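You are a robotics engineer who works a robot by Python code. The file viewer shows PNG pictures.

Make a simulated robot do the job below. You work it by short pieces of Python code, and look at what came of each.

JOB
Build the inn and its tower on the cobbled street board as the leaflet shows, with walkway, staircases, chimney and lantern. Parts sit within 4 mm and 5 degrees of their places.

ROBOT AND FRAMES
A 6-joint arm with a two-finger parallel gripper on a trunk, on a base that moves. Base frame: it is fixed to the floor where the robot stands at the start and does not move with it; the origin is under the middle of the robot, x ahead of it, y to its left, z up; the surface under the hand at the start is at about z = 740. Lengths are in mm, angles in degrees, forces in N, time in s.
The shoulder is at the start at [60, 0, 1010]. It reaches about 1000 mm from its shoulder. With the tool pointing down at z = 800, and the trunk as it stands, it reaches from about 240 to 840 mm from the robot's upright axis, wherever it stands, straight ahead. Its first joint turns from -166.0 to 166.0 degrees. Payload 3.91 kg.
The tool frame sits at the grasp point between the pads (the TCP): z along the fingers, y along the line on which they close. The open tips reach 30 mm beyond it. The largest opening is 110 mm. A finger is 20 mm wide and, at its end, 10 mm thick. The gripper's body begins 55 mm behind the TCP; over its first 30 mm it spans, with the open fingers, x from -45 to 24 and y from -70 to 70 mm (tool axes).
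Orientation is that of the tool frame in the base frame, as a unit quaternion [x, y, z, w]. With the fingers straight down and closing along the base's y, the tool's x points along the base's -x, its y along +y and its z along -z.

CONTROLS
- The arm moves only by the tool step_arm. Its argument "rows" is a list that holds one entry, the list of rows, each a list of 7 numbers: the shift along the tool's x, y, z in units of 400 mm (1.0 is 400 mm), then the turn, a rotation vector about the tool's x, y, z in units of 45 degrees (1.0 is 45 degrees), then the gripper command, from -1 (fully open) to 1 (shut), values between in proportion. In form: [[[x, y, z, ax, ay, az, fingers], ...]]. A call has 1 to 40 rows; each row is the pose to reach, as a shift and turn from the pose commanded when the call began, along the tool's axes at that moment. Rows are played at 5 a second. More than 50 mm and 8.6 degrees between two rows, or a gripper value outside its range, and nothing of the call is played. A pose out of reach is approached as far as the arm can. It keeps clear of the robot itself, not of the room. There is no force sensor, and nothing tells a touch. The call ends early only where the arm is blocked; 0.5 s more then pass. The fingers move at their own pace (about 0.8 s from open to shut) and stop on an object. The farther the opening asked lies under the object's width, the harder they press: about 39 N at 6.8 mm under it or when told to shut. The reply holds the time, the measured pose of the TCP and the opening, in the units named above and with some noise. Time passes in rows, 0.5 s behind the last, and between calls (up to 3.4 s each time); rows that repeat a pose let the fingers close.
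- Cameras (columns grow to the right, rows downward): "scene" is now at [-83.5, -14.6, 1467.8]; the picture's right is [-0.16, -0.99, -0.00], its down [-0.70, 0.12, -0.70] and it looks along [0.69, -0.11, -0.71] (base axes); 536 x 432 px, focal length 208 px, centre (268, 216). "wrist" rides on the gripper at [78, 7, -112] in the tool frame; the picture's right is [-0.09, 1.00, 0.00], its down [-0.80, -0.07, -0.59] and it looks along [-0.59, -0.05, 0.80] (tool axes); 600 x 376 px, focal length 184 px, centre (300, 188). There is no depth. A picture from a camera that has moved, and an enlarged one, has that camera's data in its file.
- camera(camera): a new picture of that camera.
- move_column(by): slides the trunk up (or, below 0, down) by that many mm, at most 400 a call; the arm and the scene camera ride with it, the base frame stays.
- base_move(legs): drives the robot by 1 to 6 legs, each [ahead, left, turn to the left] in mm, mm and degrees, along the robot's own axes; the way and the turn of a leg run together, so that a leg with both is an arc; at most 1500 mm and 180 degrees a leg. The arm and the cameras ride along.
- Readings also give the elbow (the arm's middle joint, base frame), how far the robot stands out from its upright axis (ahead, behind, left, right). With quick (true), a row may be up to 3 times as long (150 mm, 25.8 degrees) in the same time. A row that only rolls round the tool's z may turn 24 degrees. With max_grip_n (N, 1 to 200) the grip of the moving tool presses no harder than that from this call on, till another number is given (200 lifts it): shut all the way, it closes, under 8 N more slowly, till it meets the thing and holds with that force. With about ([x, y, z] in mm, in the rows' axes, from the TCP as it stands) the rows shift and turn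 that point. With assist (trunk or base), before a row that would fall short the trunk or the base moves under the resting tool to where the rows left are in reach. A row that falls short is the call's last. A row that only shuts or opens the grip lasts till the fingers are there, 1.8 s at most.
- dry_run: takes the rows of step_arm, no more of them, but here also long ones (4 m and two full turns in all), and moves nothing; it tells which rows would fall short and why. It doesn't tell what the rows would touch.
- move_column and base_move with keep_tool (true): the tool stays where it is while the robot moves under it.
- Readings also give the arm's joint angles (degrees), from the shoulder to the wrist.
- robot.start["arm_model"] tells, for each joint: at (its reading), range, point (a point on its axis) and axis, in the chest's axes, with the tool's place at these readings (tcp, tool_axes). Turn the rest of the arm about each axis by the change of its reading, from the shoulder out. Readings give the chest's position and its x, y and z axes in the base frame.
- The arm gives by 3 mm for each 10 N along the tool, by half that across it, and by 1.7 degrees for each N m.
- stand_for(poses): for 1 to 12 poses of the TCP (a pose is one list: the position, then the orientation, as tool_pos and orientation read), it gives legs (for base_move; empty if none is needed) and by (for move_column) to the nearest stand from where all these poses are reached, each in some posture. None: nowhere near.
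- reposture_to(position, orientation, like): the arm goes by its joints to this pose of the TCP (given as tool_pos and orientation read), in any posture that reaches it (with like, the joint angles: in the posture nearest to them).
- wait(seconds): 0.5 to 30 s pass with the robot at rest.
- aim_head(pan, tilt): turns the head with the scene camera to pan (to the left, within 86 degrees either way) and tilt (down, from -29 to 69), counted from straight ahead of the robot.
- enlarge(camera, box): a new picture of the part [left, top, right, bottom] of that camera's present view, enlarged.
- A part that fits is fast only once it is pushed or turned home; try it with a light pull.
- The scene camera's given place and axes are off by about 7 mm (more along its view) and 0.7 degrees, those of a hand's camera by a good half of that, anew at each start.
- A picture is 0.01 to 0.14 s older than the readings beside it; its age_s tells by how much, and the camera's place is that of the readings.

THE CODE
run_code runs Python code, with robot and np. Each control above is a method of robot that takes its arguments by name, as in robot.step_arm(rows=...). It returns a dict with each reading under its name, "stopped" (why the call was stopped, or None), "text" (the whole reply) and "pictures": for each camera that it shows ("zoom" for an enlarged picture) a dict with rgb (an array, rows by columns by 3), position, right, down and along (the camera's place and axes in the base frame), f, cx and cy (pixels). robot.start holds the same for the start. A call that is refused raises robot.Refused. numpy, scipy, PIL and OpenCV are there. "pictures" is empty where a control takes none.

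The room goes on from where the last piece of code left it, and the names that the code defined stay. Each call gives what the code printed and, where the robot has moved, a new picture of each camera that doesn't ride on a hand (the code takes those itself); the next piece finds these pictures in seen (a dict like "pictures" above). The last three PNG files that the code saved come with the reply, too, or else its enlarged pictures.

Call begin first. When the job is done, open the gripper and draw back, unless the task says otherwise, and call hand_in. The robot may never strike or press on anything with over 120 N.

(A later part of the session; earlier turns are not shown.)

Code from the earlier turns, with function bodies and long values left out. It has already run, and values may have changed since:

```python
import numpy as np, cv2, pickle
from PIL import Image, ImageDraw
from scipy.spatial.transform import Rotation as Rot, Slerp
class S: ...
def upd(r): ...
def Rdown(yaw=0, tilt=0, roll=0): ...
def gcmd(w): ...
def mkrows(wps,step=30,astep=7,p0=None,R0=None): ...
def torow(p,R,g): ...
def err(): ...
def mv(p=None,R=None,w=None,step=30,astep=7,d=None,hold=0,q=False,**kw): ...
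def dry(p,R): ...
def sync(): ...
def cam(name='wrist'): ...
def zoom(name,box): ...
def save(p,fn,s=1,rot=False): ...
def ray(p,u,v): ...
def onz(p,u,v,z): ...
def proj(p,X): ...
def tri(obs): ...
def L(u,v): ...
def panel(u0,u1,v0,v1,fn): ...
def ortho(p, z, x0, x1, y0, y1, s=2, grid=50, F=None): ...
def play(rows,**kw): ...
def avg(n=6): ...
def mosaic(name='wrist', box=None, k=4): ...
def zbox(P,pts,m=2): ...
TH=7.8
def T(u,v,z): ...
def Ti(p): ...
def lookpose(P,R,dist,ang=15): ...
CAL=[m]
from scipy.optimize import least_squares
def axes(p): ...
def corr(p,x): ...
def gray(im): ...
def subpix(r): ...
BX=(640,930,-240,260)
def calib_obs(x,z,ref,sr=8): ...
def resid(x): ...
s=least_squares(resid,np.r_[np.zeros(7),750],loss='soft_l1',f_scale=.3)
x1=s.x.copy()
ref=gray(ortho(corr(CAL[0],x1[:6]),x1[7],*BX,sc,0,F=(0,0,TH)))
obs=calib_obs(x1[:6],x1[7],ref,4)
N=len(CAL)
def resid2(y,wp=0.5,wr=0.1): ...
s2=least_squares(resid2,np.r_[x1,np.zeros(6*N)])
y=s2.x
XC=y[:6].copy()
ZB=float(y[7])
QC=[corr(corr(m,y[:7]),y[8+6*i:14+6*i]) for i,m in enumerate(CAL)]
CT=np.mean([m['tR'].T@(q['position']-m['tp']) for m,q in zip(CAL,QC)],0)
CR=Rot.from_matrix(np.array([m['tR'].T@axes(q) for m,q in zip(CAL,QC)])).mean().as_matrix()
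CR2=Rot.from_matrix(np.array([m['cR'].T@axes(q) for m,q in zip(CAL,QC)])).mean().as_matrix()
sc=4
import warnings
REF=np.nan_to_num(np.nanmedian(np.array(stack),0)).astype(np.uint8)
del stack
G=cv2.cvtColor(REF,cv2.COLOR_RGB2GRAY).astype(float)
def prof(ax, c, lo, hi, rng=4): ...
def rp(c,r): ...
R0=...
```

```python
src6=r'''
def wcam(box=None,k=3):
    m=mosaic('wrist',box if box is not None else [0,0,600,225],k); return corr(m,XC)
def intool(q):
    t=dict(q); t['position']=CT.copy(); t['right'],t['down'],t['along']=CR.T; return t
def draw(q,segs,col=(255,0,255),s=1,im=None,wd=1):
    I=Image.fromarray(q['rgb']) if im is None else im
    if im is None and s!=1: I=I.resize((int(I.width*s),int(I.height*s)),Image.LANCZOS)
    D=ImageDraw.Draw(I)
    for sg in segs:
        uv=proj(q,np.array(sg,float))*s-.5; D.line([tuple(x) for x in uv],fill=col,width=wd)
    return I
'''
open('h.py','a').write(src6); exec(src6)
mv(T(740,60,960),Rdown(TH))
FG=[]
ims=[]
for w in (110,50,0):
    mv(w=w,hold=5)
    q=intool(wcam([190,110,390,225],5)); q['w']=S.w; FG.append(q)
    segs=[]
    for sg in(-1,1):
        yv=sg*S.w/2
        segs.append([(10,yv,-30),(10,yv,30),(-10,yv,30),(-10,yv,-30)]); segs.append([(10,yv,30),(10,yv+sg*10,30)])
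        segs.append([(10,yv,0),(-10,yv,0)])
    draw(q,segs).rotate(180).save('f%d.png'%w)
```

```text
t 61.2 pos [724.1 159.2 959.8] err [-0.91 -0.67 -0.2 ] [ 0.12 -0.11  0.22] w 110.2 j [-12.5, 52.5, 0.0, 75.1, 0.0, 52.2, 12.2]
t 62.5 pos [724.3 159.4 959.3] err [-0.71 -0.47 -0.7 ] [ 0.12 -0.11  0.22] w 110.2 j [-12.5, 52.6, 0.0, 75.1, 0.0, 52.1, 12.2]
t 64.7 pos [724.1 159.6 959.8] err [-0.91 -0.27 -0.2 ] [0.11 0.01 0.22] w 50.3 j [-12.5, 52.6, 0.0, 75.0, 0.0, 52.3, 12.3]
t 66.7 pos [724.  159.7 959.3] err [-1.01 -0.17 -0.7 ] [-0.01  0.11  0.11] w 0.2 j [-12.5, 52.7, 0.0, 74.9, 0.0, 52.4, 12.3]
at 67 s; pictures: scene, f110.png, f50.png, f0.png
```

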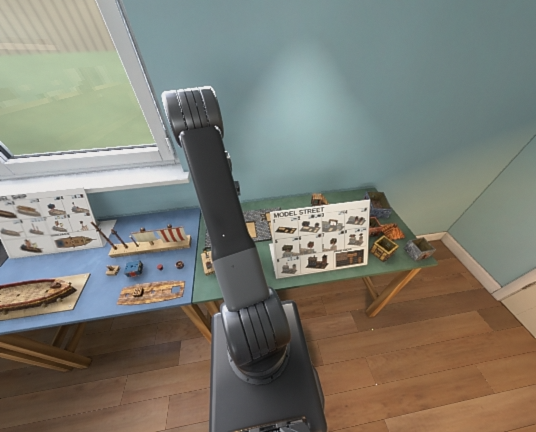

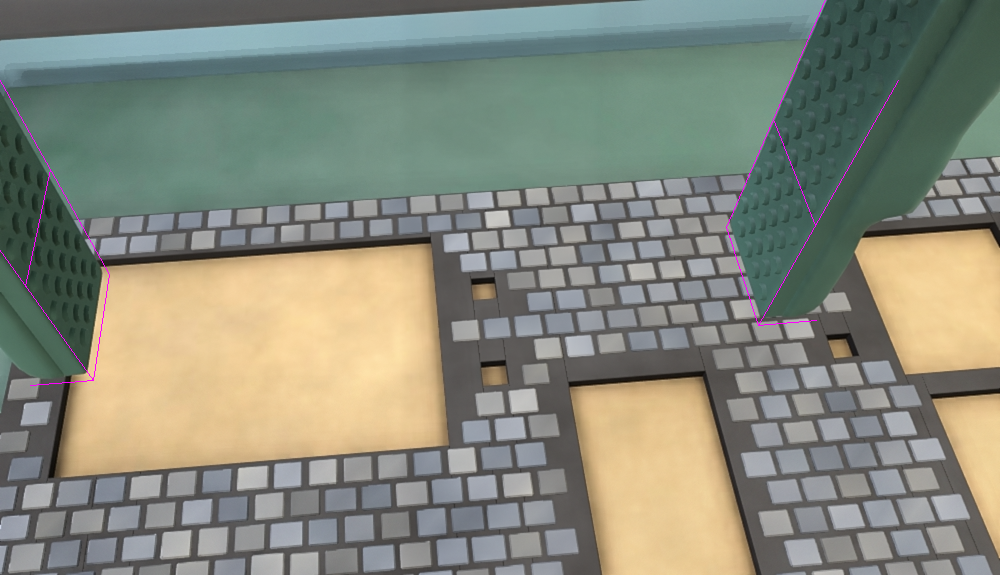

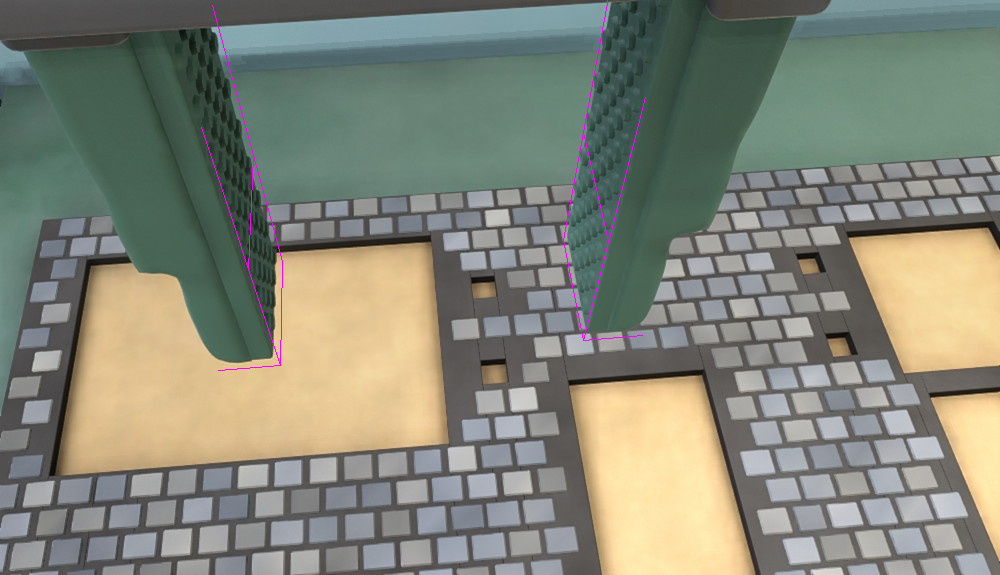

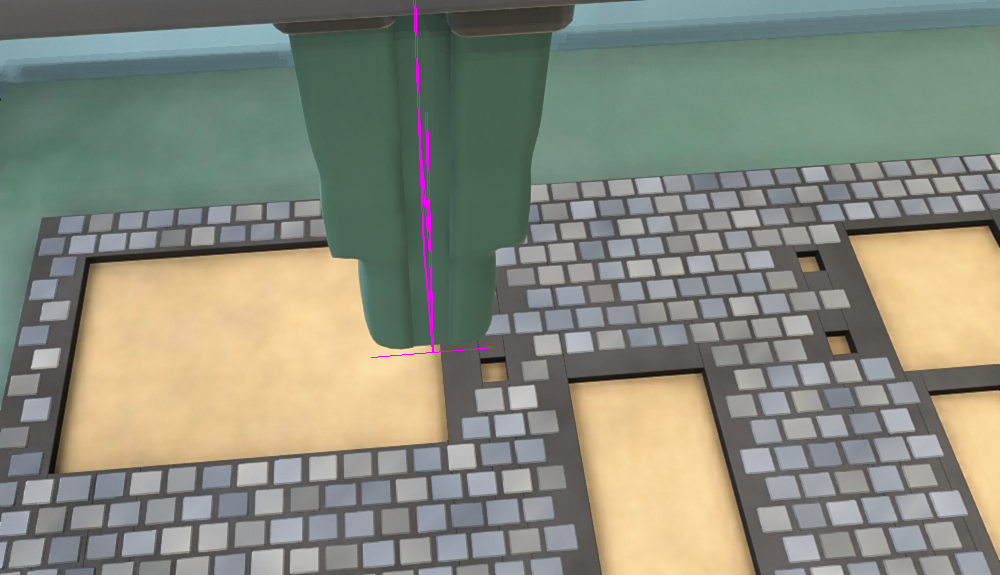

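```python
src7=r'''
from scipy.optimize import least_squares
AM=robot.start['arm_model']; JI=[0,1,3,4,5,6]
def fk(j):
    Rr=np.eye(3); t=np.zeros(3); pts=[]; axs=[]
    for i in JI:
        p=np.array(AM['point'][i]); a=np.array(AM['axis'][i])
        pts.append(Rr@p+t); axs.append(Rr@a)
        Ri=Rot.from_rotvec(a*np.radians(j[i]-AM['at'][i])).as_matrix()
        t=t+Rr@(p-Ri@p); Rr=Rr@Ri
    return Rr@np.array(AM['tcp'])+t, Rr@np.array(AM['tool_axes']).T, np.array(pts), np.array(axs)
def chest(): return np.array(S.last['chest position']), np.array(S.last['chest axes']).T
def ik(p,R,j0=None,ch=None):
    c,A=chest() if ch is None else ch
    j0=np.array(S.last['joint angles'] if j0 is None else j0,float)
    pl=A.T@(p-c); Rl=A.T@R
    def f(x):
        j=j0.copy(); j[JI]=x; tp,tR,_,_=fk(j)
        return np.r_[tp-pl,200*Rot.from_matrix(tR@Rl.T).as_rotvec()]
    s=least_squares(f,j0[JI],method='lm'); j=j0.copy(); j[JI]=s.x
    return j,np.linalg.norm(s.fun)
def boxpts(x0,x1,y0,y1,z0,z1,n=4):
    return np.array([(x,y,z) for x in np.linspace(x0,x1,n) for y in np.linspace(y0,y1,n+2) for z in (z0,z1)])
HAND=np.vstack([boxpts(-45,24,-70,70,-85,-55),boxpts(-45,45,-85,85,-135,-85),boxpts(45,105,-45,55,-150,-92),boxpts(-10,10,-75,75,-55,30,2)])
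LEAF=dict(u0=455.,u1=655.,ut=614.,v0=-555.,v1=-115.,z0=742.,zt=1005.)
def leafd(X):
    P=np.array([Ti(x) for x in X]); L=LEAF
    tri_=np.array([(L['u0'],L['z0']),(L['ut'],L['zt']),(L['u1'],L['z0'])],np.float32)
    d2=np.array([max(0,-cv2.pointPolygonTest(tri_,(float(p[0]),float(p[2])),True)) for p in P])
    dv=np.maximum(0,np.maximum(L['v0']-P[:,1],P[:,1]-L['v1']))
    return np.hypot(d2,dv)
def clear(p,R,j0=None,ch=None):
    c,A=chest() if ch is None else ch
    j,e=ik(p,R,j0,ch); _,_,pts,axs=fk(j); pts=pts@A.T+c; axs=axs@A.T
    el=pts[2]; f0=pts[3]; f1=f0+axs[3]*((pts[4]-f0)@axs[3])
    def seg(a,b): return a+np.linspace(0,1,10)[:,None]*(b-a)
    d=dict(upper=leafd(seg(pts[1],el)).min()-70, fore=leafd(np.vstack([seg(el,f0),seg(f0,f1)])).min()-52, wrist=leafd(np.vstack([seg(f1,pts[4]),seg(pts[4],p-135*R[:,2])])).min()-52, hand=leafd(HAND@R.T+p).min())
    return j,e,d
def chk(wps,ch=None,j0=None,pr=True):
    j=j0; out=1e9
    for (p,R) in wps:
        j,e,d=clear(np.array(p,float),R,j,ch); out=min(out,min(d.values()))
        if pr: print(Ti(p),'j',np.round(j[JI]),'e %.1f'%e,{k:int(v) for k,v in d.items()})
    return out
def go(u=None,v=None,z=None,yaw=None,tilt=0,roll=0,minc=25,**kw):
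    c=Ti(S.cp); p=T(c[0] if u is None else u,c[1] if v is None else v,c[2] if z is None else z)
    R=S.cR if yaw is None else Rdown(TH+yaw,tilt,roll)
    return gop(p,R,minc,**kw)
def gop(p,R,minc=25,**kw):
    rows=mkrows([(p,R,0)],40,15); j=None; m=1e9
    for pi,Ri,_ in rows:
        j,e,d=clear(pi,Ri,j); m=min(m,min(d.values()))
        lim=[(-162,162),(-82,116),(4,150),(-162,162),(-113,113),(-170,170)]
        if e>3 or any(not(a<x<b) for x,(a,b) in zip(j[JI],lim)): raise RuntimeError('reach %s %s %.1f'%(Ti(pi),j,e))
        if min(d.values())<minc: raise RuntimeError('leaflet %s %s'%(Ti(pi),d))
    r=mv(p,R,q=True,**kw); e=err()
    print('t',r['clock'],'T',Ti(S.pos),'err',e[0],e[1],'w',S.w,'j',np.round(np.array(r['joint angles'])[JI]),'clr %d'%m)
    return r
def base_to(u,v):
    c,A=chest(); d=A.T@(T(u,v,c[2])-c); h=np.degrees(np.arctan2(A[1,0],A[0,0]))
    loc=(A.T@(S.cp-c),A.T@S.cR)
    r=upd(robot.base_move(legs=[[float(d[0]),float(d[1]),float(TH-h) if abs(TH-h)>1 else 0.]])); sync()
    c,A=chest(); print('base',Ti(c),np.degrees(np.arctan2(A[1,0],A[0,0])),r['stopped'],'tool',Ti(S.pos))
    if r['stopped']: print(r['text'])
'''
open('h.py','a').write(src7); exec(src7)
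c,A=chest(); tp,tR,_,_=fk(S.last['joint angles']); print(A@tp+c,S.pos)
go(z=1060,w=110); go(600,0,1150,0)
base_to(115,-560)
go(620,-680,1100,0); go(640,-690,1000,0)
q=wcam(); save(q,'a.png',0.7,True)
```

```text
[723.59 160.73 959.62] [724.  159.7 959.3]
t 68.0 T [ 739.12   60.25 1059.6 ] err [-0.91  0.13 -0.4 ] [ 0.02 -0.23  0.34] w 109.4 j [-12.  44.  72.  -0.  64.  12.] clr 141
t 69.7 T [ 599.98   -0.53 1149.7 ] err [ 0.05 -0.53 -0.3 ] [ 0.02 -0.23  0.34] w 109.4 j [-9. 21. 92. -0. 67.  9.] clr 106
base [ 115.84 -557.28 1124.  ] 8.053932753808132 None tool [ 602.33 -555.89 1148.9 ]
t 74.3 T [ 621.67 -679.96 1098.7 ] err [ 1.65  0.26 -1.3 ] [ 0.11  0.01 -0.  ] w 109.4 j [ 8. 29. 90.  0. 61. -8.] clr 79
t 75.5 T [ 640.14 -689.56 1001.  ] err [0.08 0.46 1.  ] [ 0.11  0.01 -0.  ] w 109.4 j [ 9. 41. 91.  0. 48. -8.] clr 57
at 75 s; pictures: scene, a.png
```

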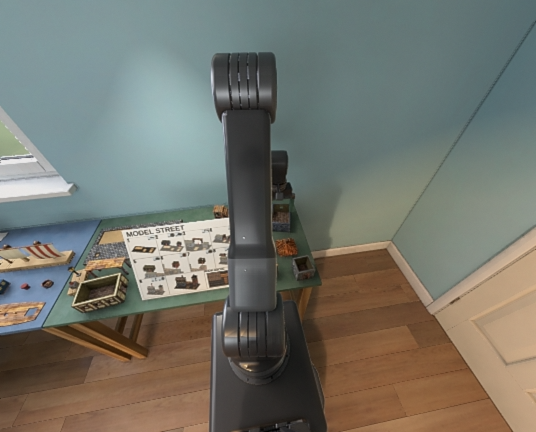

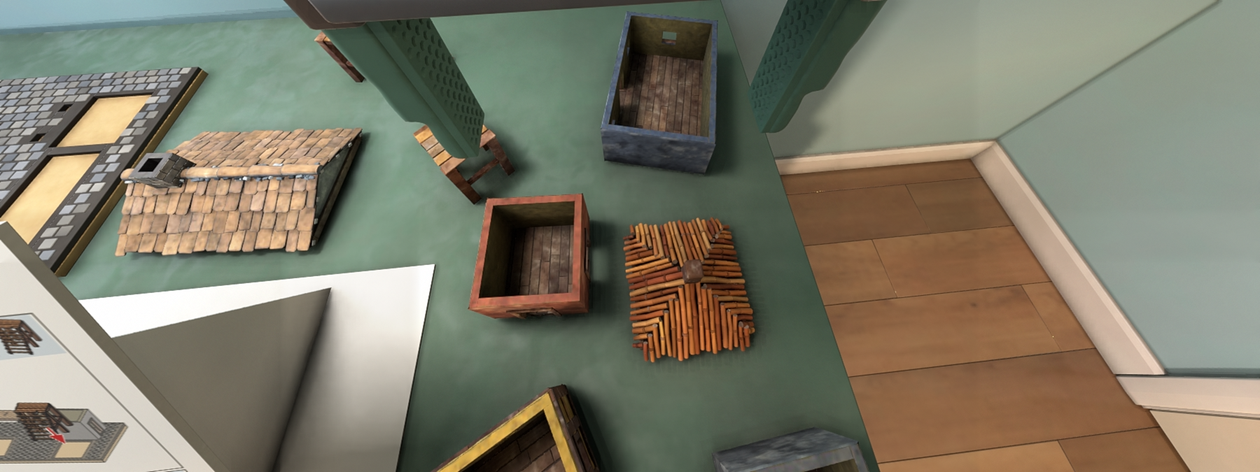

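```python
VB=[]
go(790,-735,920,0,hold=1); VB.append(wcam([100,0,500,225],4))
go(790,-735,900,90,hold=1); VB.append(wcam([100,0,500,225],4))
go(790,-750,900,0); go(790,-750,900,-90,hold=1); VB.append(wcam([100,0,500,225],4))
go(850,-745,900,0,-10,hold=1); VB.append(wcam([100,0,500,225],4))
for i in range(3): save(VB[i+1],'abc'[i]+'.png',0.6,True)
```

```text
t 77.8 T [ 790.81 -733.21  921.1 ] err [0.56 1.88 1.1 ] [-0. -0. -0.] w 109.4 j [ 10.  63.  60.   0.  57. -10.] clr 78
t 80.9 T [ 790.83 -733.82  900.8 ] err [0.66 1.28 0.8 ] [-0.   -0.    0.23] w 109.4 j [  10.   65.   60.   -0.   55. -100.] clr 153
t 83.8 T [ 791.35 -748.42  901.  ] err [1.12 1.75 1.  ] [0.1  0.24 0.11] w 109.4 j [ 12.  65.  59.   0.  56. -12.] clr 154
t 86.8 T [ 791.14 -748.49  900.6 ] err [0.92 1.65 0.6 ] [0.06 0.25 0.07] w 109.4 j [12. 65. 59.  0. 56. 78.] clr 143
t 89.8 T [ 851.49 -741.92  900.3 ] err [1.06 3.25 0.3 ] [-0.    0.23  0.25] w 109.4 j [ 10.  77.  32.  -2.  80. -10.] clr 153
at 90 s; pictures: scene, a.png, b.png, c.png
```

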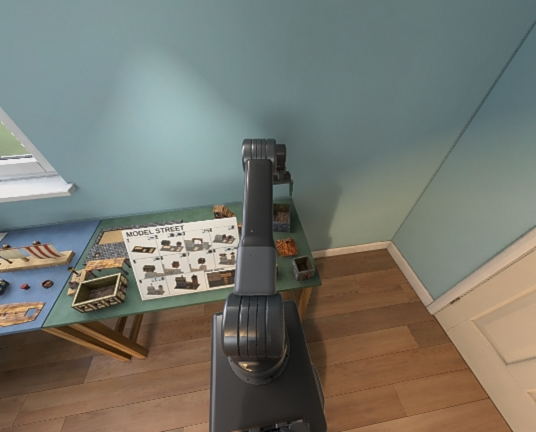

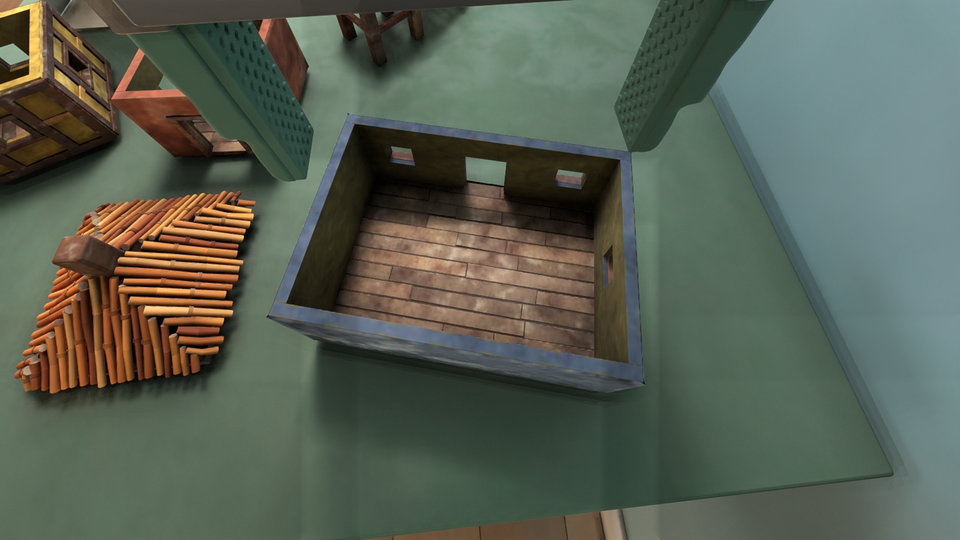

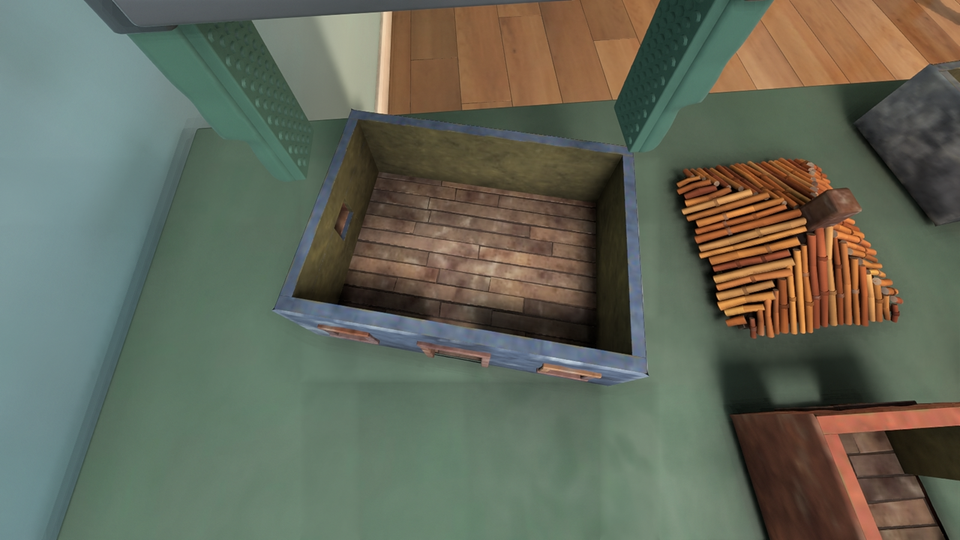

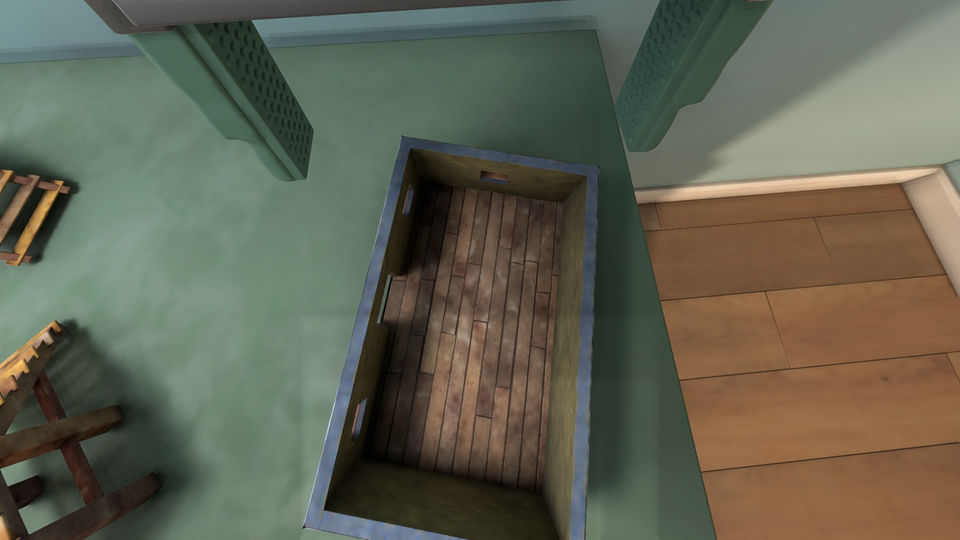

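```python
src8=r'''
from scipy.ndimage import map_coordinates
def px(q,x,y,s=1,rot=True):
    H,Wd=q['rgb'].shape[:2]
    return (q,Wd-x/s,H-y/s) if rot else (q,x/s,y/s)
def rect(L,Wd,z=0,cx=0,cy=0):
    c=[(cx+L/2,cy+Wd/2,z),(cx-L/2,cy+Wd/2,z),(cx-L/2,cy-Wd/2,z),(cx+L/2,cy-Wd/2,z)]
    return [(c[i],c[(i+1)%4]) for i in range(4)]
def poseT(x):
    # x=(u,v,z,yaw[,rx,ry]) in the table frame
    R=Rot.from_euler('z',TH,degrees=True)
    if len(x)>4: R=R*Rot.from_rotvec(np.radians([x[4],x[5],0]))
    R=R*Rot.from_euler('z',x[3],degrees=True)
    return T(*x[:3]),R.as_matrix()
def toT(p,R):
    Rl=Rot.from_euler('z',-TH,degrees=True).as_matrix()@R
    z=Rl[:,2]; ax=np.cross([0,0,1],z); Rt=Rot.from_rotvec(ax).as_matrix(); Ry=Rt.T@Rl
    return np.r_[Ti(p),np.degrees(np.arctan2(Ry[1,0],Ry[0,0])),np.degrees(ax[:2])]
def place(segs,p,R): return np.array(segs,float)@R.T+p
def lab(q):
    if 'lab' not in q:
        a=q['rgb'].astype(np.float32); q['lab']=cv2.GaussianBlur(a,(0,0),0.8)
    return q['lab']
def handmask(q,X):
    # True where the ray to X is free of fingers/body
    M=axes(q)@CR.T; o=CT; Xt=(X-q['position'])@M+CT; d=Xt-o; w=q.get('w',110.)
    ok=np.ones(len(X),bool)
    bs=[((-11.5,w/2-1,-60),(11.5,w/2+12.5,31)),((-11.5,w/2,-60),(11.5,w/2+22,12)),((-46,-75,-90),(25,75,-53))]
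    bs+=[((a[0],-b[1],a[2]),(b[0],-a[1],b[2])) for a,b in bs[:2]]
    for a,b in bs:
        t0=(np.array(a)-o)/d;t1=(np.array(b)-o)/d
        lo=np.minimum(t0,t1).max(1);hi=np.maximum(t0,t1).min(1)
        ok&=~((lo<hi)&(lo<1))
    return ok
def edgefit(views,model,x0,free=None,rng=(12,6,3),n=30,prior=None,minc=2.5,pr=True,vfree=0):
    # model(x)->segments (k,2,3) in world
    x=np.array(x0,float); free=list(range(len(x))) if free is None else free
    ts=np.linspace(.06,.94,n); nv=len(views); dv=np.zeros((nv,3))
    def pts(x):
        sg=np.array(model(x)); return (sg[:,0,None]+ts[None,:,None]*(sg[:,1]-sg[:,0])[:,None]).reshape(-1,3), np.repeat(sg[:,1]-sg[:,0],n,0)
    for R_ in rng:
        X,D=pts(x); O=[]
        for i,q in enumerate(views):
            uv=proj(q,X+dv[i]); t=proj(q,X+dv[i]+D*1e-3)-uv; t/=np.linalg.norm(t,axis=1)[:,None]; nn=np.stack([-t[:,1],t[:,0]],1)
            H,Wd=q['rgb'].shape[:2]
            ok=(uv[:,0]>R_+4)&(uv[:,0]<Wd-R_-4)&(uv[:,1]>R_+4)&(uv[:,1]<H-R_-4)
            if not q.get('scene'): ok&=handmask(q,X)
            ss=np.arange(-R_-1,R_+1.01,.5); im=lab(q); P=0
            for a in (-2,0,2):
                c=uv[:,None]+a*t[:,None]+ss[None,:,None]*nn[:,None]-.5
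                P=P+np.stack([map_coordinates(im[...,k],[c[...,1],c[...,0]],order=1,mode='nearest') for k in range(3)],-1)/3
            g=np.linalg.norm(P[:,2:]-P[:,:-2],axis=2); s2=ss[1:-1]
            gw=g*np.exp(-.5*(s2/(R_*1.0))**2); k=gw.argmax(1); ar=np.arange(len(k))
            for _ in range(3):
                kk=k.clip(1,len(s2)-2); k=kk+np.stack([g[ar,kk-1],g[ar,kk],g[ar,kk+1]],1).argmax(1)-1
            ok&=(k>0)&(k<len(s2)-1)&(g[ar,k]>minc); k=k.clip(1,len(s2)-2)
            den=g[ar,k-1]-2*g[ar,k]+g[ar,k+1]; o=np.where(den<-1e-6,.5*(g[ar,k-1]-g[ar,k+1])/np.minimum(den,-1e-6),0).clip(-1,1)
            O.append((ok,uv+(s2[k]+.5*o)[:,None]*nn,nn))
        def res(z):
            xx=x.copy(); xx[free]=z[:len(free)]; X,_=pts(xx); d=z[len(free):].reshape(-1,3) if vfree else dv
            r=np.concatenate([((proj(q,X[ok]+d[i])-m[ok])*nn[ok]).sum(1) for i,(q,(ok,m,nn)) in enumerate(zip(views,O))])
            c=max(0.7,R_/5); r=np.sign(r)*c*np.sqrt(np.log1p((r/c)**2))
            ex=[] if prior is None else list(prior(xx))
            if vfree: ex+=list(d.ravel()/vfree*2)
            return np.r_[r,ex]
        s=least_squares(res,np.r_[x[free],dv.ravel() if vfree else []]); x[free]=s.x[:len(free)]
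        if vfree: dv=s.x[len(free):].reshape(-1,3)
    S.O=O; S.dv=dv
    if pr: print('fit',x,'n',[int(o[0].sum()) for o in O],'med px %.2f'%np.median(np.abs(s.fun)), ('dv %s'%np.abs(dv).max(1)) if vfree else '')
    return x
def boxmodel(x):
    # u,v,z,yaw,rx,ry,L,W,t
    p,R=poseT(x[:6]); return place(rect(x[6],x[7])+rect(x[6]-2*x[8],x[7]-2*x[8]),p,R)
def show(q,segs,fn,s=1,crop=True,m=50,col=(255,0,255),maxw=1100):
    segs=np.array(segs)
    if crop:
        uv=proj(q,segs.reshape(-1,3)); H,Wd=q['rgb'].shape[:2]
        a=np.maximum(uv.min(0)-m,0).astype(int); b=np.minimum(uv.max(0)+m,[Wd,H]).astype(int)
        q=dict(q); q['rgb']=np.ascontiguousarray(q['rgb'][a[1]:b[1],a[0]:b[0]]); q['cx']-=a[0]; q['cy']-=a[1]
    s=min(s,maxw/q['rgb'].shape[1])
    I=draw(q,segs,col,s)
    if not q.get('scene'): I=I.rotate(180)
    if fn: I.save(fn)
    return I
def sheet(ims,fn,cols=2,w=600):
    ims=[Image.fromarray(i) if isinstance(i,np.ndarray) else i for i in ims]
    ims=[i.resize((w,int(i.height*w/i.width)),Image.LANCZOS) for i in ims]
    rows=[ims[i:i+cols] for i in range(0,len(ims),cols)]; H=sum(max(i.height for i in r) for r in rows)
    O=Image.new('RGB',(w*cols,H)); y=0
    for r in rows:
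        for k,i in enumerate(r): O.paste(i,(k*w,y))
        y+=max(i.height for i in r)
    O.save(fn)
_wcam=wcam
def wcam(box=None,k=4):
    q=_wcam(box if box is not None else [100,0,500,225],k); q['w']=S.w; return q
'''
open('h.py','a').write(src8); exec(src8)
a,b,c=VB[1:]
C=[tri([px(a,349,114,.6),px(b,648,376,.6),px(c,305,526,.6)]),tri([px(a,631,151,.6),px(b,274,310,.6),px(c,402,136,.6)]),tri([px(a,644,383,.6),px(b,352,110,.6),px(c,599,167,.6)]),tri([px(a,268,316,.6),px(b,632,150,.6)])]
for X,e in C: print(Ti(X),e)
C=np.array([Ti(X) for X,e in C]); d=C[1]-C[0]+C[2]-C[3]
x0=np.r_[C.mean(0),np.degrees(np.arctan2(d[1],d[0])),0,0,np.linalg.norm(d)/2,np.linalg.norm(C[1]-C[2]),5]
xb=edgefit(VB,boxmodel,x0,[0,1,2,3,6,7,8],rng=(8,5,3,3),vfree=.5)
show(VB[1],boxmodel(xb),'a.png',1.5)
print(Ti(tri([px(a,891,473,.6),px(b,196,128,.6),px(c,595,30,.6)])[0]))
```

```text
[ 730.64 -676.27  811.75] [0.4, 0.9, 0.6]
[ 874.1  -711.33  812.25] [0.8, 0.7, 0.2]
[ 850.93 -807.04  811.57] [0.7, 0.7, 0.5]
[ 706.43 -771.62  809.87] [0.0, 0.0]
fit [ 790.64 -741.45  812.    -13.76    0.      0.    147.72   98.04    5.23] n [238, 240, 238, 199] med px 0.32 dv [0.75 0.6  0.58 1.  ]
[ 976.18 -848.7   742.16]
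at 90 s; pictures: a.png
```

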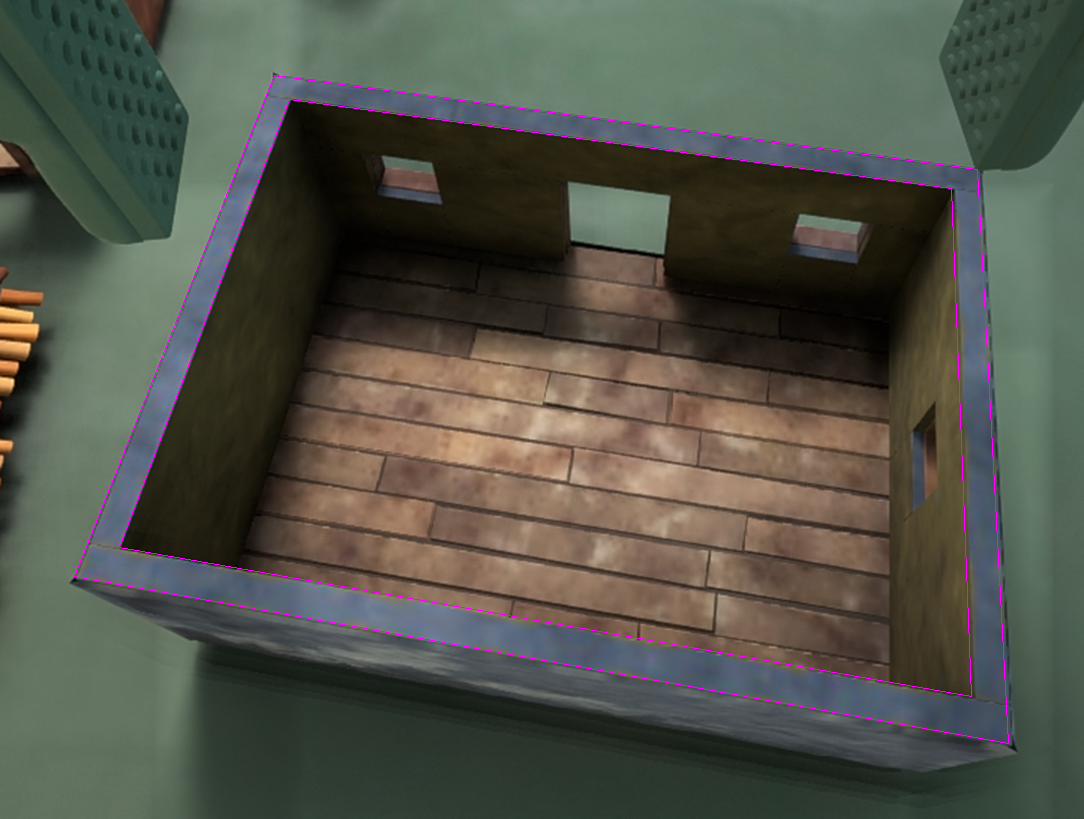

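```python
src9=r'''
def toolof(q):
    R=axes(q)@CR.T; return q['position']-R@CT,R
def relpose(q,x):
    # part pose in the tool frame, from its pose x in picture q
    tp,tR=toolof(q); p,R=poseT(x[:6]); return tR.T@(p-tp),tR.T@R
def predict(q,rel):
    tp,tR=toolof(q); return toT(tp+tR@rel[0],tR@rel[1])
def nudge(q,x,xt,axes_=(1,1,1),tilt=True,gain=1.,dz=None,**kw):
    # move so that the thing at pose x goes to pose xt
    p,R=poseT(x[:6]); pt,Rt=poseT(xt[:6]); tp,tR=toolof(q)
    rv=Rot.from_matrix(Rt@R.T).as_rotvec()*gain
    if not tilt: rv[:2]=0
    dR=Rot.from_rotvec(rv).as_matrix()
    d=(pt-p)*gain*np.array(axes_)
    if dz is not None: d[2]=dz
    d=d+(dR@(tp-p)-(tp-p))
    print('  nudge',Ti(d),np.degrees(rv))
    return mv(S.cp+d,dR@S.cR,q=True,**kw)
'''
open('h.py','a').write(src9); exec(src9)
go(xb[0],xb[1],900,xb[3]); go(z=812+30+6,hold=2)
q=wcam(); x=edgefit([q],boxmodel,xb,[0,1,2,3],rng=(10,5,3))
print(relpose(q,x)[0],toT(*toolof(q)))
show(q,boxmodel(x),'a.png',1,m=120)
# door frame top
X=tri([px(VB[2],418,345,.6),px(VB[3],389,275,.6)]); print(Ti(X[0]),X[1])
```

```text
t 90.8 T [ 790.59 -739.23  900.6 ] err [-0.35  2.18  0.6 ] [-0.01 -0.23 -0.11] w 109.4 j [11. 65. 60. -0. 55.  3.] clr 137
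t 91.7 T [ 791.15 -741.03  849.9 ] err [0.45 0.48 1.9 ] [-0.01 -0.11  0.  ] w 109.4 j [11. 70. 58. -0. 51.  3.] clr 132
fit [185822.26 -42707.6    9023.49    -96.65      0.        0.      147.72     98.04      5.23] n [0] med px nan 
[-189720.25    3127.49   -7813.45] [ 791.32 -739.31  849.29  166.28    0.05    0.1 ]
Traceback (most recent call last):
  File "code23", line 26, in <module>
    show(q,boxmodel(x),'a.png',1,m=120)
    ~~~~^^^^^^^^^^^^^^^^^^^^^^^^^^^^^^^
ValueError: cannot write empty image
at 92 s; pictures: scene
```

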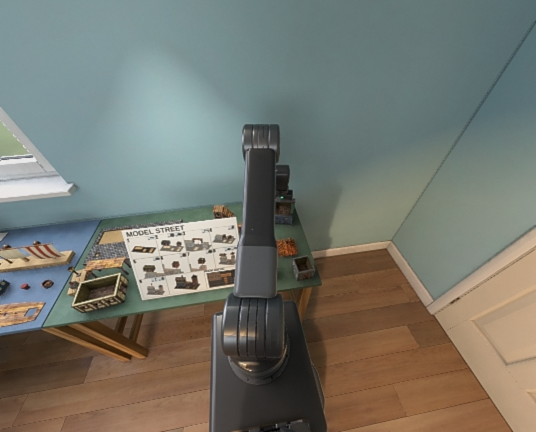

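```python
t=open('h.py').read()
t=t.replace("xx=x.copy(); xx[free]=z[:len(free)]; X,_=pts(xx); d=z[len(free):].reshape(-1,3) if vfree else dv","xx=x.copy(); xx[free]+=z[:len(free)]; X,_=pts(xx); d=dv+z[len(free):].reshape(-1,3) if vfree else dv")
t=t.replace("s=least_squares(res,np.r_[x[free],dv.ravel() if vfree else []]); x[free]=s.x[:len(free)]","s=least_squares(lambda z:np.r_[res(z),0.05*z],np.zeros(len(free)+(3*nv if vfree else 0))); x[free]+=s.x[:len(free)]")
t=t.replace("if vfree: dv=s.x[len(free):].reshape(-1,3)","if vfree: dv=dv+s.x[len(free):].reshape(-1,3)")
open('h.py','w').write(t)
def reload(name):
    import re
    t=open('h.py').read(); i=t.rindex('def '+name+'('); j=re.search(r'\n[a-zA-Z_]',t[i:]); exec(t[i:i+j.start()] if j else t[i:],globals())
reload('edgefit')
x=edgefit([q],boxmodel,xb,[0,1,2,3],rng=(10,5,3))
print(relpose(q,x)[0],toT(*toolof(q)))
show(q,boxmodel(x),'a.png',1,m=120)
X=tri([px(VB[2],418,345,.6),px(VB[3],389,275,.6)]); print(Ti(X[0]),X[1])
```

```text
fit [ 790.74 -735.51  827.18  -14.19    0.      0.    147.72   98.04    5.23] n [15] med px 0.45 
[ 1.5   3.56 22.1 ] [ 791.32 -739.31  849.29  166.28    0.05    0.1 ]
[ 816.49 -698.83  773.94] [3.1, 3.1]
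at 92 s; pictures: a.png
```

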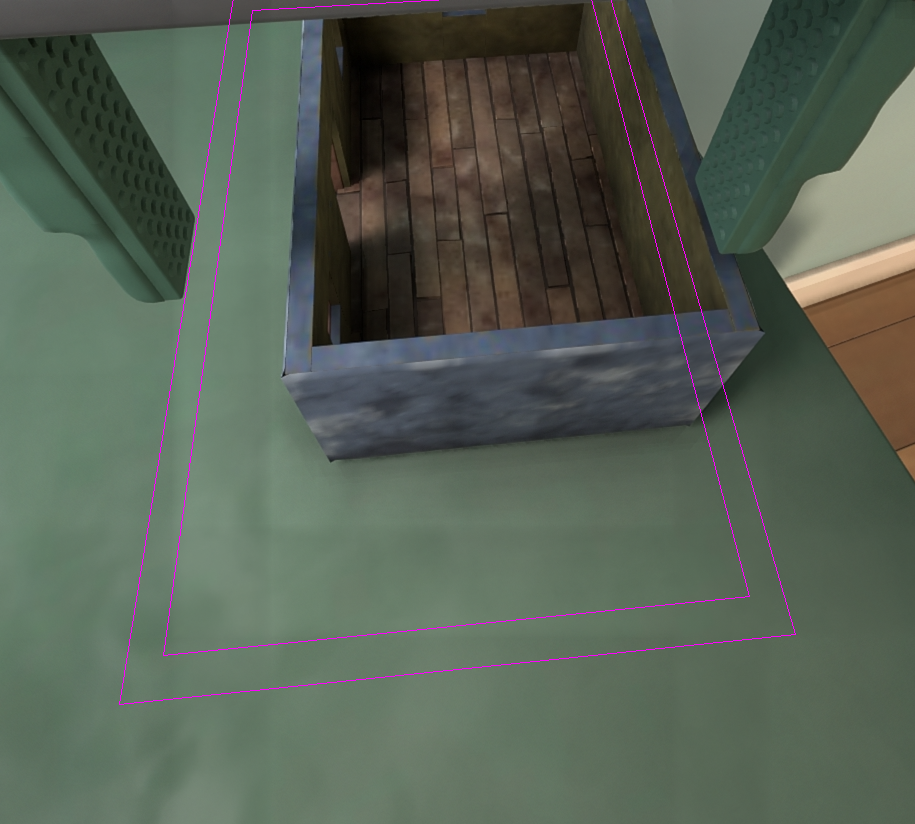

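```python
q2=wcam([0,0,600,225],2)
ims=[ortho(p,812,680,960,-900,-620,2,50,F=(0,0,TH)) for p in (VB[0],VB[3],q,q2)]
sheet(ims,'a.png',2,560); print(q['position'],q2['position'],S.pos,S.cp)
save(q2,'b.png',1,True)
p=zoom('scene',[250,170,330,250]); save(p,'c.png',1.5)
```

```text
[ 806.09 -612.95  957.78] [ 806.09 -612.95  957.78] [ 884.4 -626.8  849.9] [ 883.95 -627.28  848.  ]
at 92 s; pictures: a.png, b.png, c.png
```

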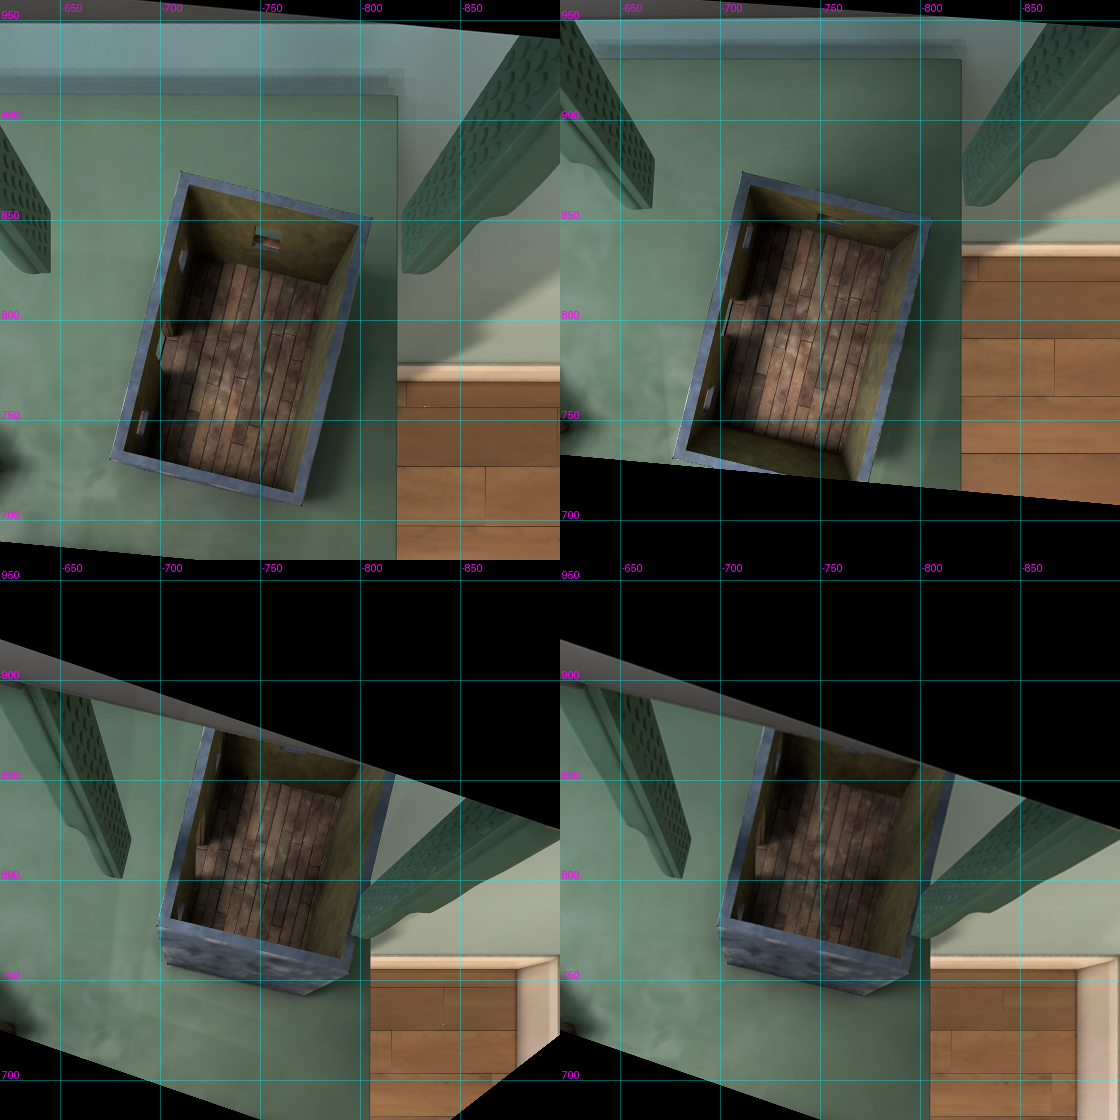

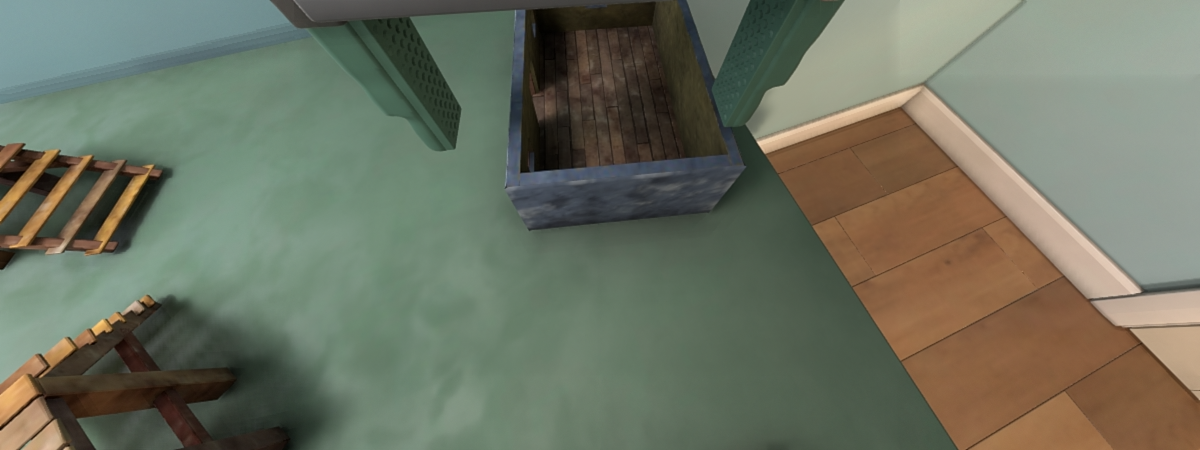

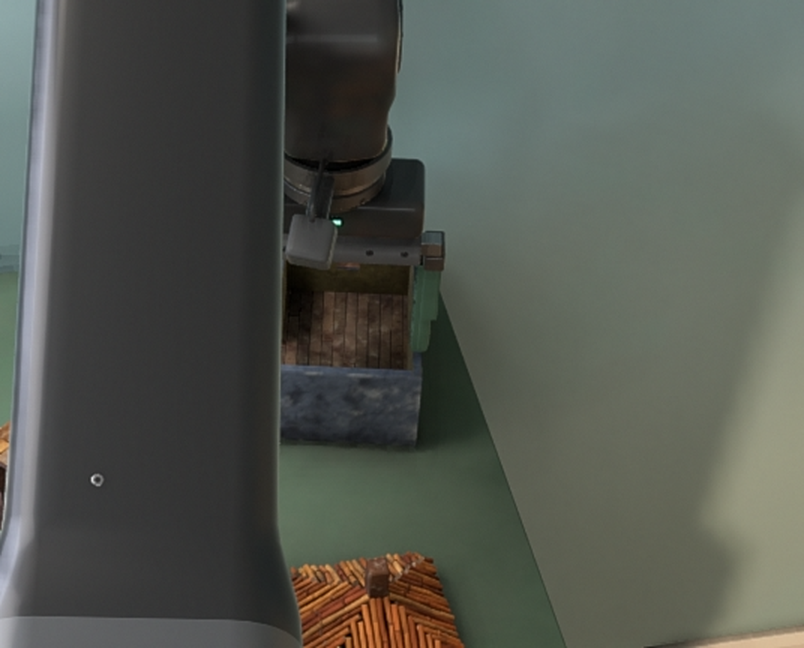

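```python
go(z=900); go(835,-762,900,hold=2)
q=wcam(); x0=xb.copy(); x0[:2]=[837.4,-763.8]
x=edgefit([q],boxmodel,x0,[0,1,2,3],rng=(14,8,4,3))
print(relpose(q,x)[0],toT(*toolof(q)))
show(q,boxmodel(x),'a.png',1,m=120)
```

```text
t 92.5 T [ 791.39 -740.76  901.1 ] err [0.65 0.78 1.1 ] [-0.01 -0.11  0.  ] w 109.4 j [11. 65. 59. -0. 56.  3.] clr 134
t 93.4 T [ 835.44 -760.32  901.3 ] err [0.21 1.73 1.3 ] [-0.01 -0.11  0.  ] w 109.4 j [12. 70. 47.  0. 63.  2.] clr 159
fit [ 838.64 -764.77  811.52  -13.53    0.      0.    147.72   98.04    5.23] n [240] med px 0.25 
[-3.31 -4.18 88.7 ] [ 836.33 -759.88  900.22  166.19    0.03    0.06]
at 93 s; pictures: scene, a.png
```

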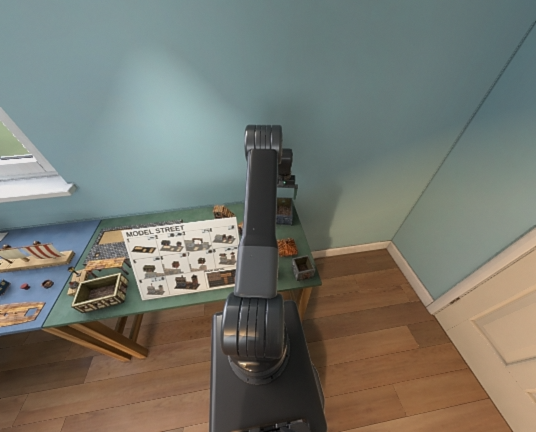

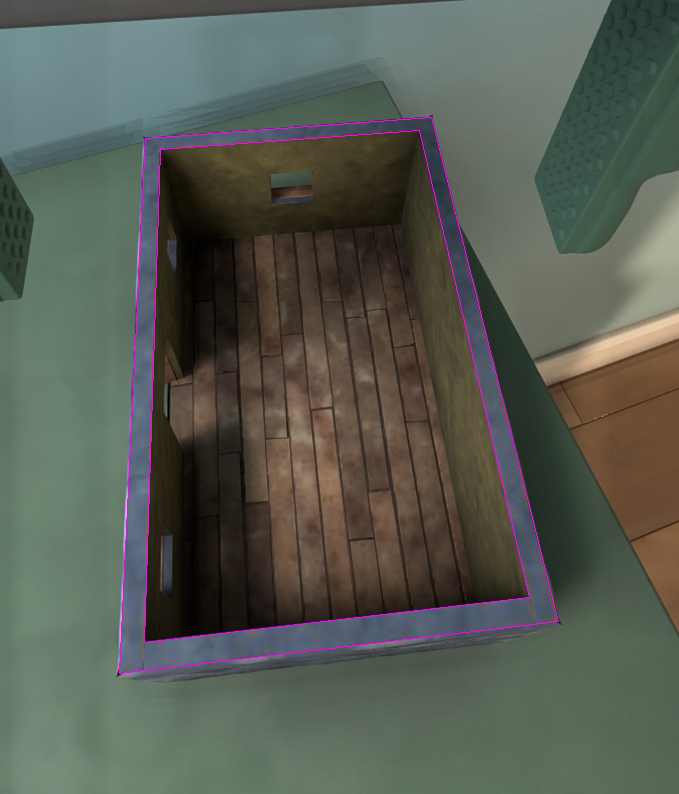

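```python
src10=r'''
def toolto(q,pt,Rt,**kw):
    # bring the tool (as seen in picture q) to pt,Rt by a relative move; tilt stays as commanded
    tp,tR=toolof(q); rv=Rot.from_matrix(Rt@tR.T).as_rotvec(); rv[:2]=0
    return gop(S.cp+(pt-tp),Rot.from_rotvec(rv).as_matrix()@S.cR,**kw)
def onplane(o,P,n):
    a,d=ray(*o); return a+d*((P-a)@n)/(d@n)
'''
open('h.py','a').write(src10); exec(src10)
p,R=poseT(xb[:6])
for pp in [(418,345),(489,354),(540,367),(600,375)]:
    print(R.T@(onplane(px(VB[2],*pp,.6),p+R[:,1]*51.5,R[:,1])-p))
xb=x.copy()
toolto(q,T(x[0],x[1],850),Rdown(TH+x[3]),hold=2)
q=wcam(); x=edgefit([q],boxmodel,xb,[0,1,2,3],rng=(14,8,4,3))
print(relpose(q,x)[0],toT(*toolof(q)))
show(q,boxmodel(x),'a.png',1,m=120)
```

```text
[13.92 51.5  -6.93]
[-14.56  51.5    4.76]
[-35.24  51.5   -8.26]
[-56.73  51.5    0.4 ]
t 94.3 T [ 837.08 -764.58  850.8 ] err [-0.54  2.26  1.02] [0.01 0.11 0.18] w 109.4 j [12. 75. 45.  0. 60.  1.] clr 147
fit [ 837.84 -764.41  811.34  -13.5     0.      0.    147.72   98.04    5.23] n [177] med px 0.27 
[-0.19  0.48 38.45] [ 837.56 -764.87  849.79  166.77   -0.06   -0.02]
at 94 s; pictures: scene, a.png
```

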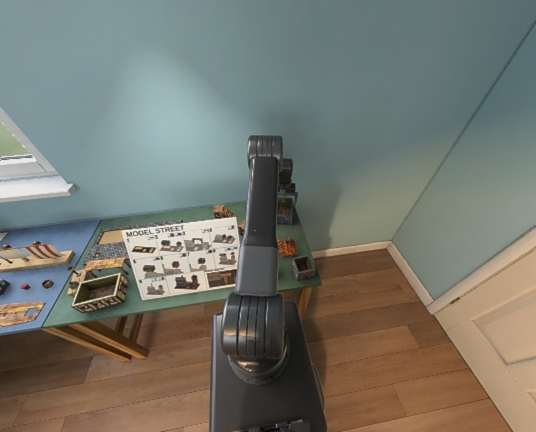

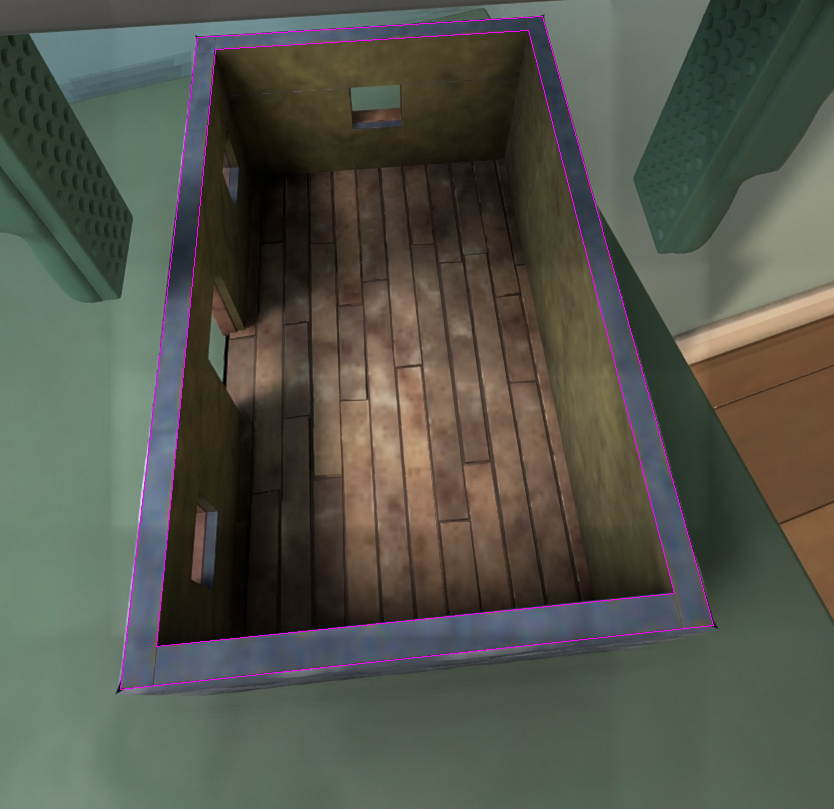

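```python
xb=x.copy()
toolto(q,T(x[0],x[1],x[2]+16),Rdown(TH+x[3]),hold=2,step=10)
q=wcam(); x=edgefit([q],boxmodel,xb,[0,1,2,3],rng=(14,8,4,3)); rel=relpose(q,x); print(rel[0])
if abs(rel[0][1])<2 and abs(rel[0][0])<3:
    mv(w=0,hold=5)
    q=wcam(); x=edgefit([q],boxmodel,x,[0,1,2,3],rng=(14,8,4,3)); rel=relpose(q,x); print(rel[0])
    go(z=Ti(S.cp)[2]+40,step=10,hold=2)
    q=wcam(); x[:6]=predict(q,rel); x=edgefit([q],boxmodel,x,[0,1,2,3,4,5],rng=(14,8,4,3)); rel=relpose(q,x); print(rel[0],np.degrees(Rot.from_matrix(rel[1]@Rdown()).as_rotvec()))
show(q,boxmodel(x),'a.png',1,m=120)
p=zoom('scene',[250,170,330,250]); save(p,'c.png',1.5)
```

```text
t 95.4 T [ 837.92 -765.1   827.2 ] err [ 0.14  1.36 -0.13] [ 0.01  0.11 -0.12] w 109.4 j [12. 78. 44.  0. 59.  2.] clr 134
fit [ 837.49 -764.74  813.29  -13.57    0.      0.    147.72   98.04    5.23] n [158] med px 0.28 
[ 0.9  -0.45 15.66]
t 97.2 pos [ 934.3 -644.8  827.2] err [ 0.44  0.86 -0.13] [ 0.01  0.23 -0.12] w 98.8 j [12.4, 77.8, 0.0, 43.4, 0.0, 58.8, 1.6]
fit [ 837.52 -764.55  813.32  -13.6     0.      0.    147.72   98.04    5.23] n [149] med px 0.25 
[ 1.14  0.18 15.7 ]
t 98.5 T [ 837.59 -765.25  867.4 ] err [-0.16  1.16  0.07] [ 0.13  0.22 -0.12] w 98.8 j [12. 74. 45.  0. 62.  2.] clr 156
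fit [ 837.38 -764.41  851.59  -13.55   -0.11    0.01  147.72   98.04    5.23] n [148] med px 0.24 
[ 1.16  0.17 15.47] [ 0.12 -0.29 -0.22]
at 99 s; pictures: scene, a.png, c.png
```

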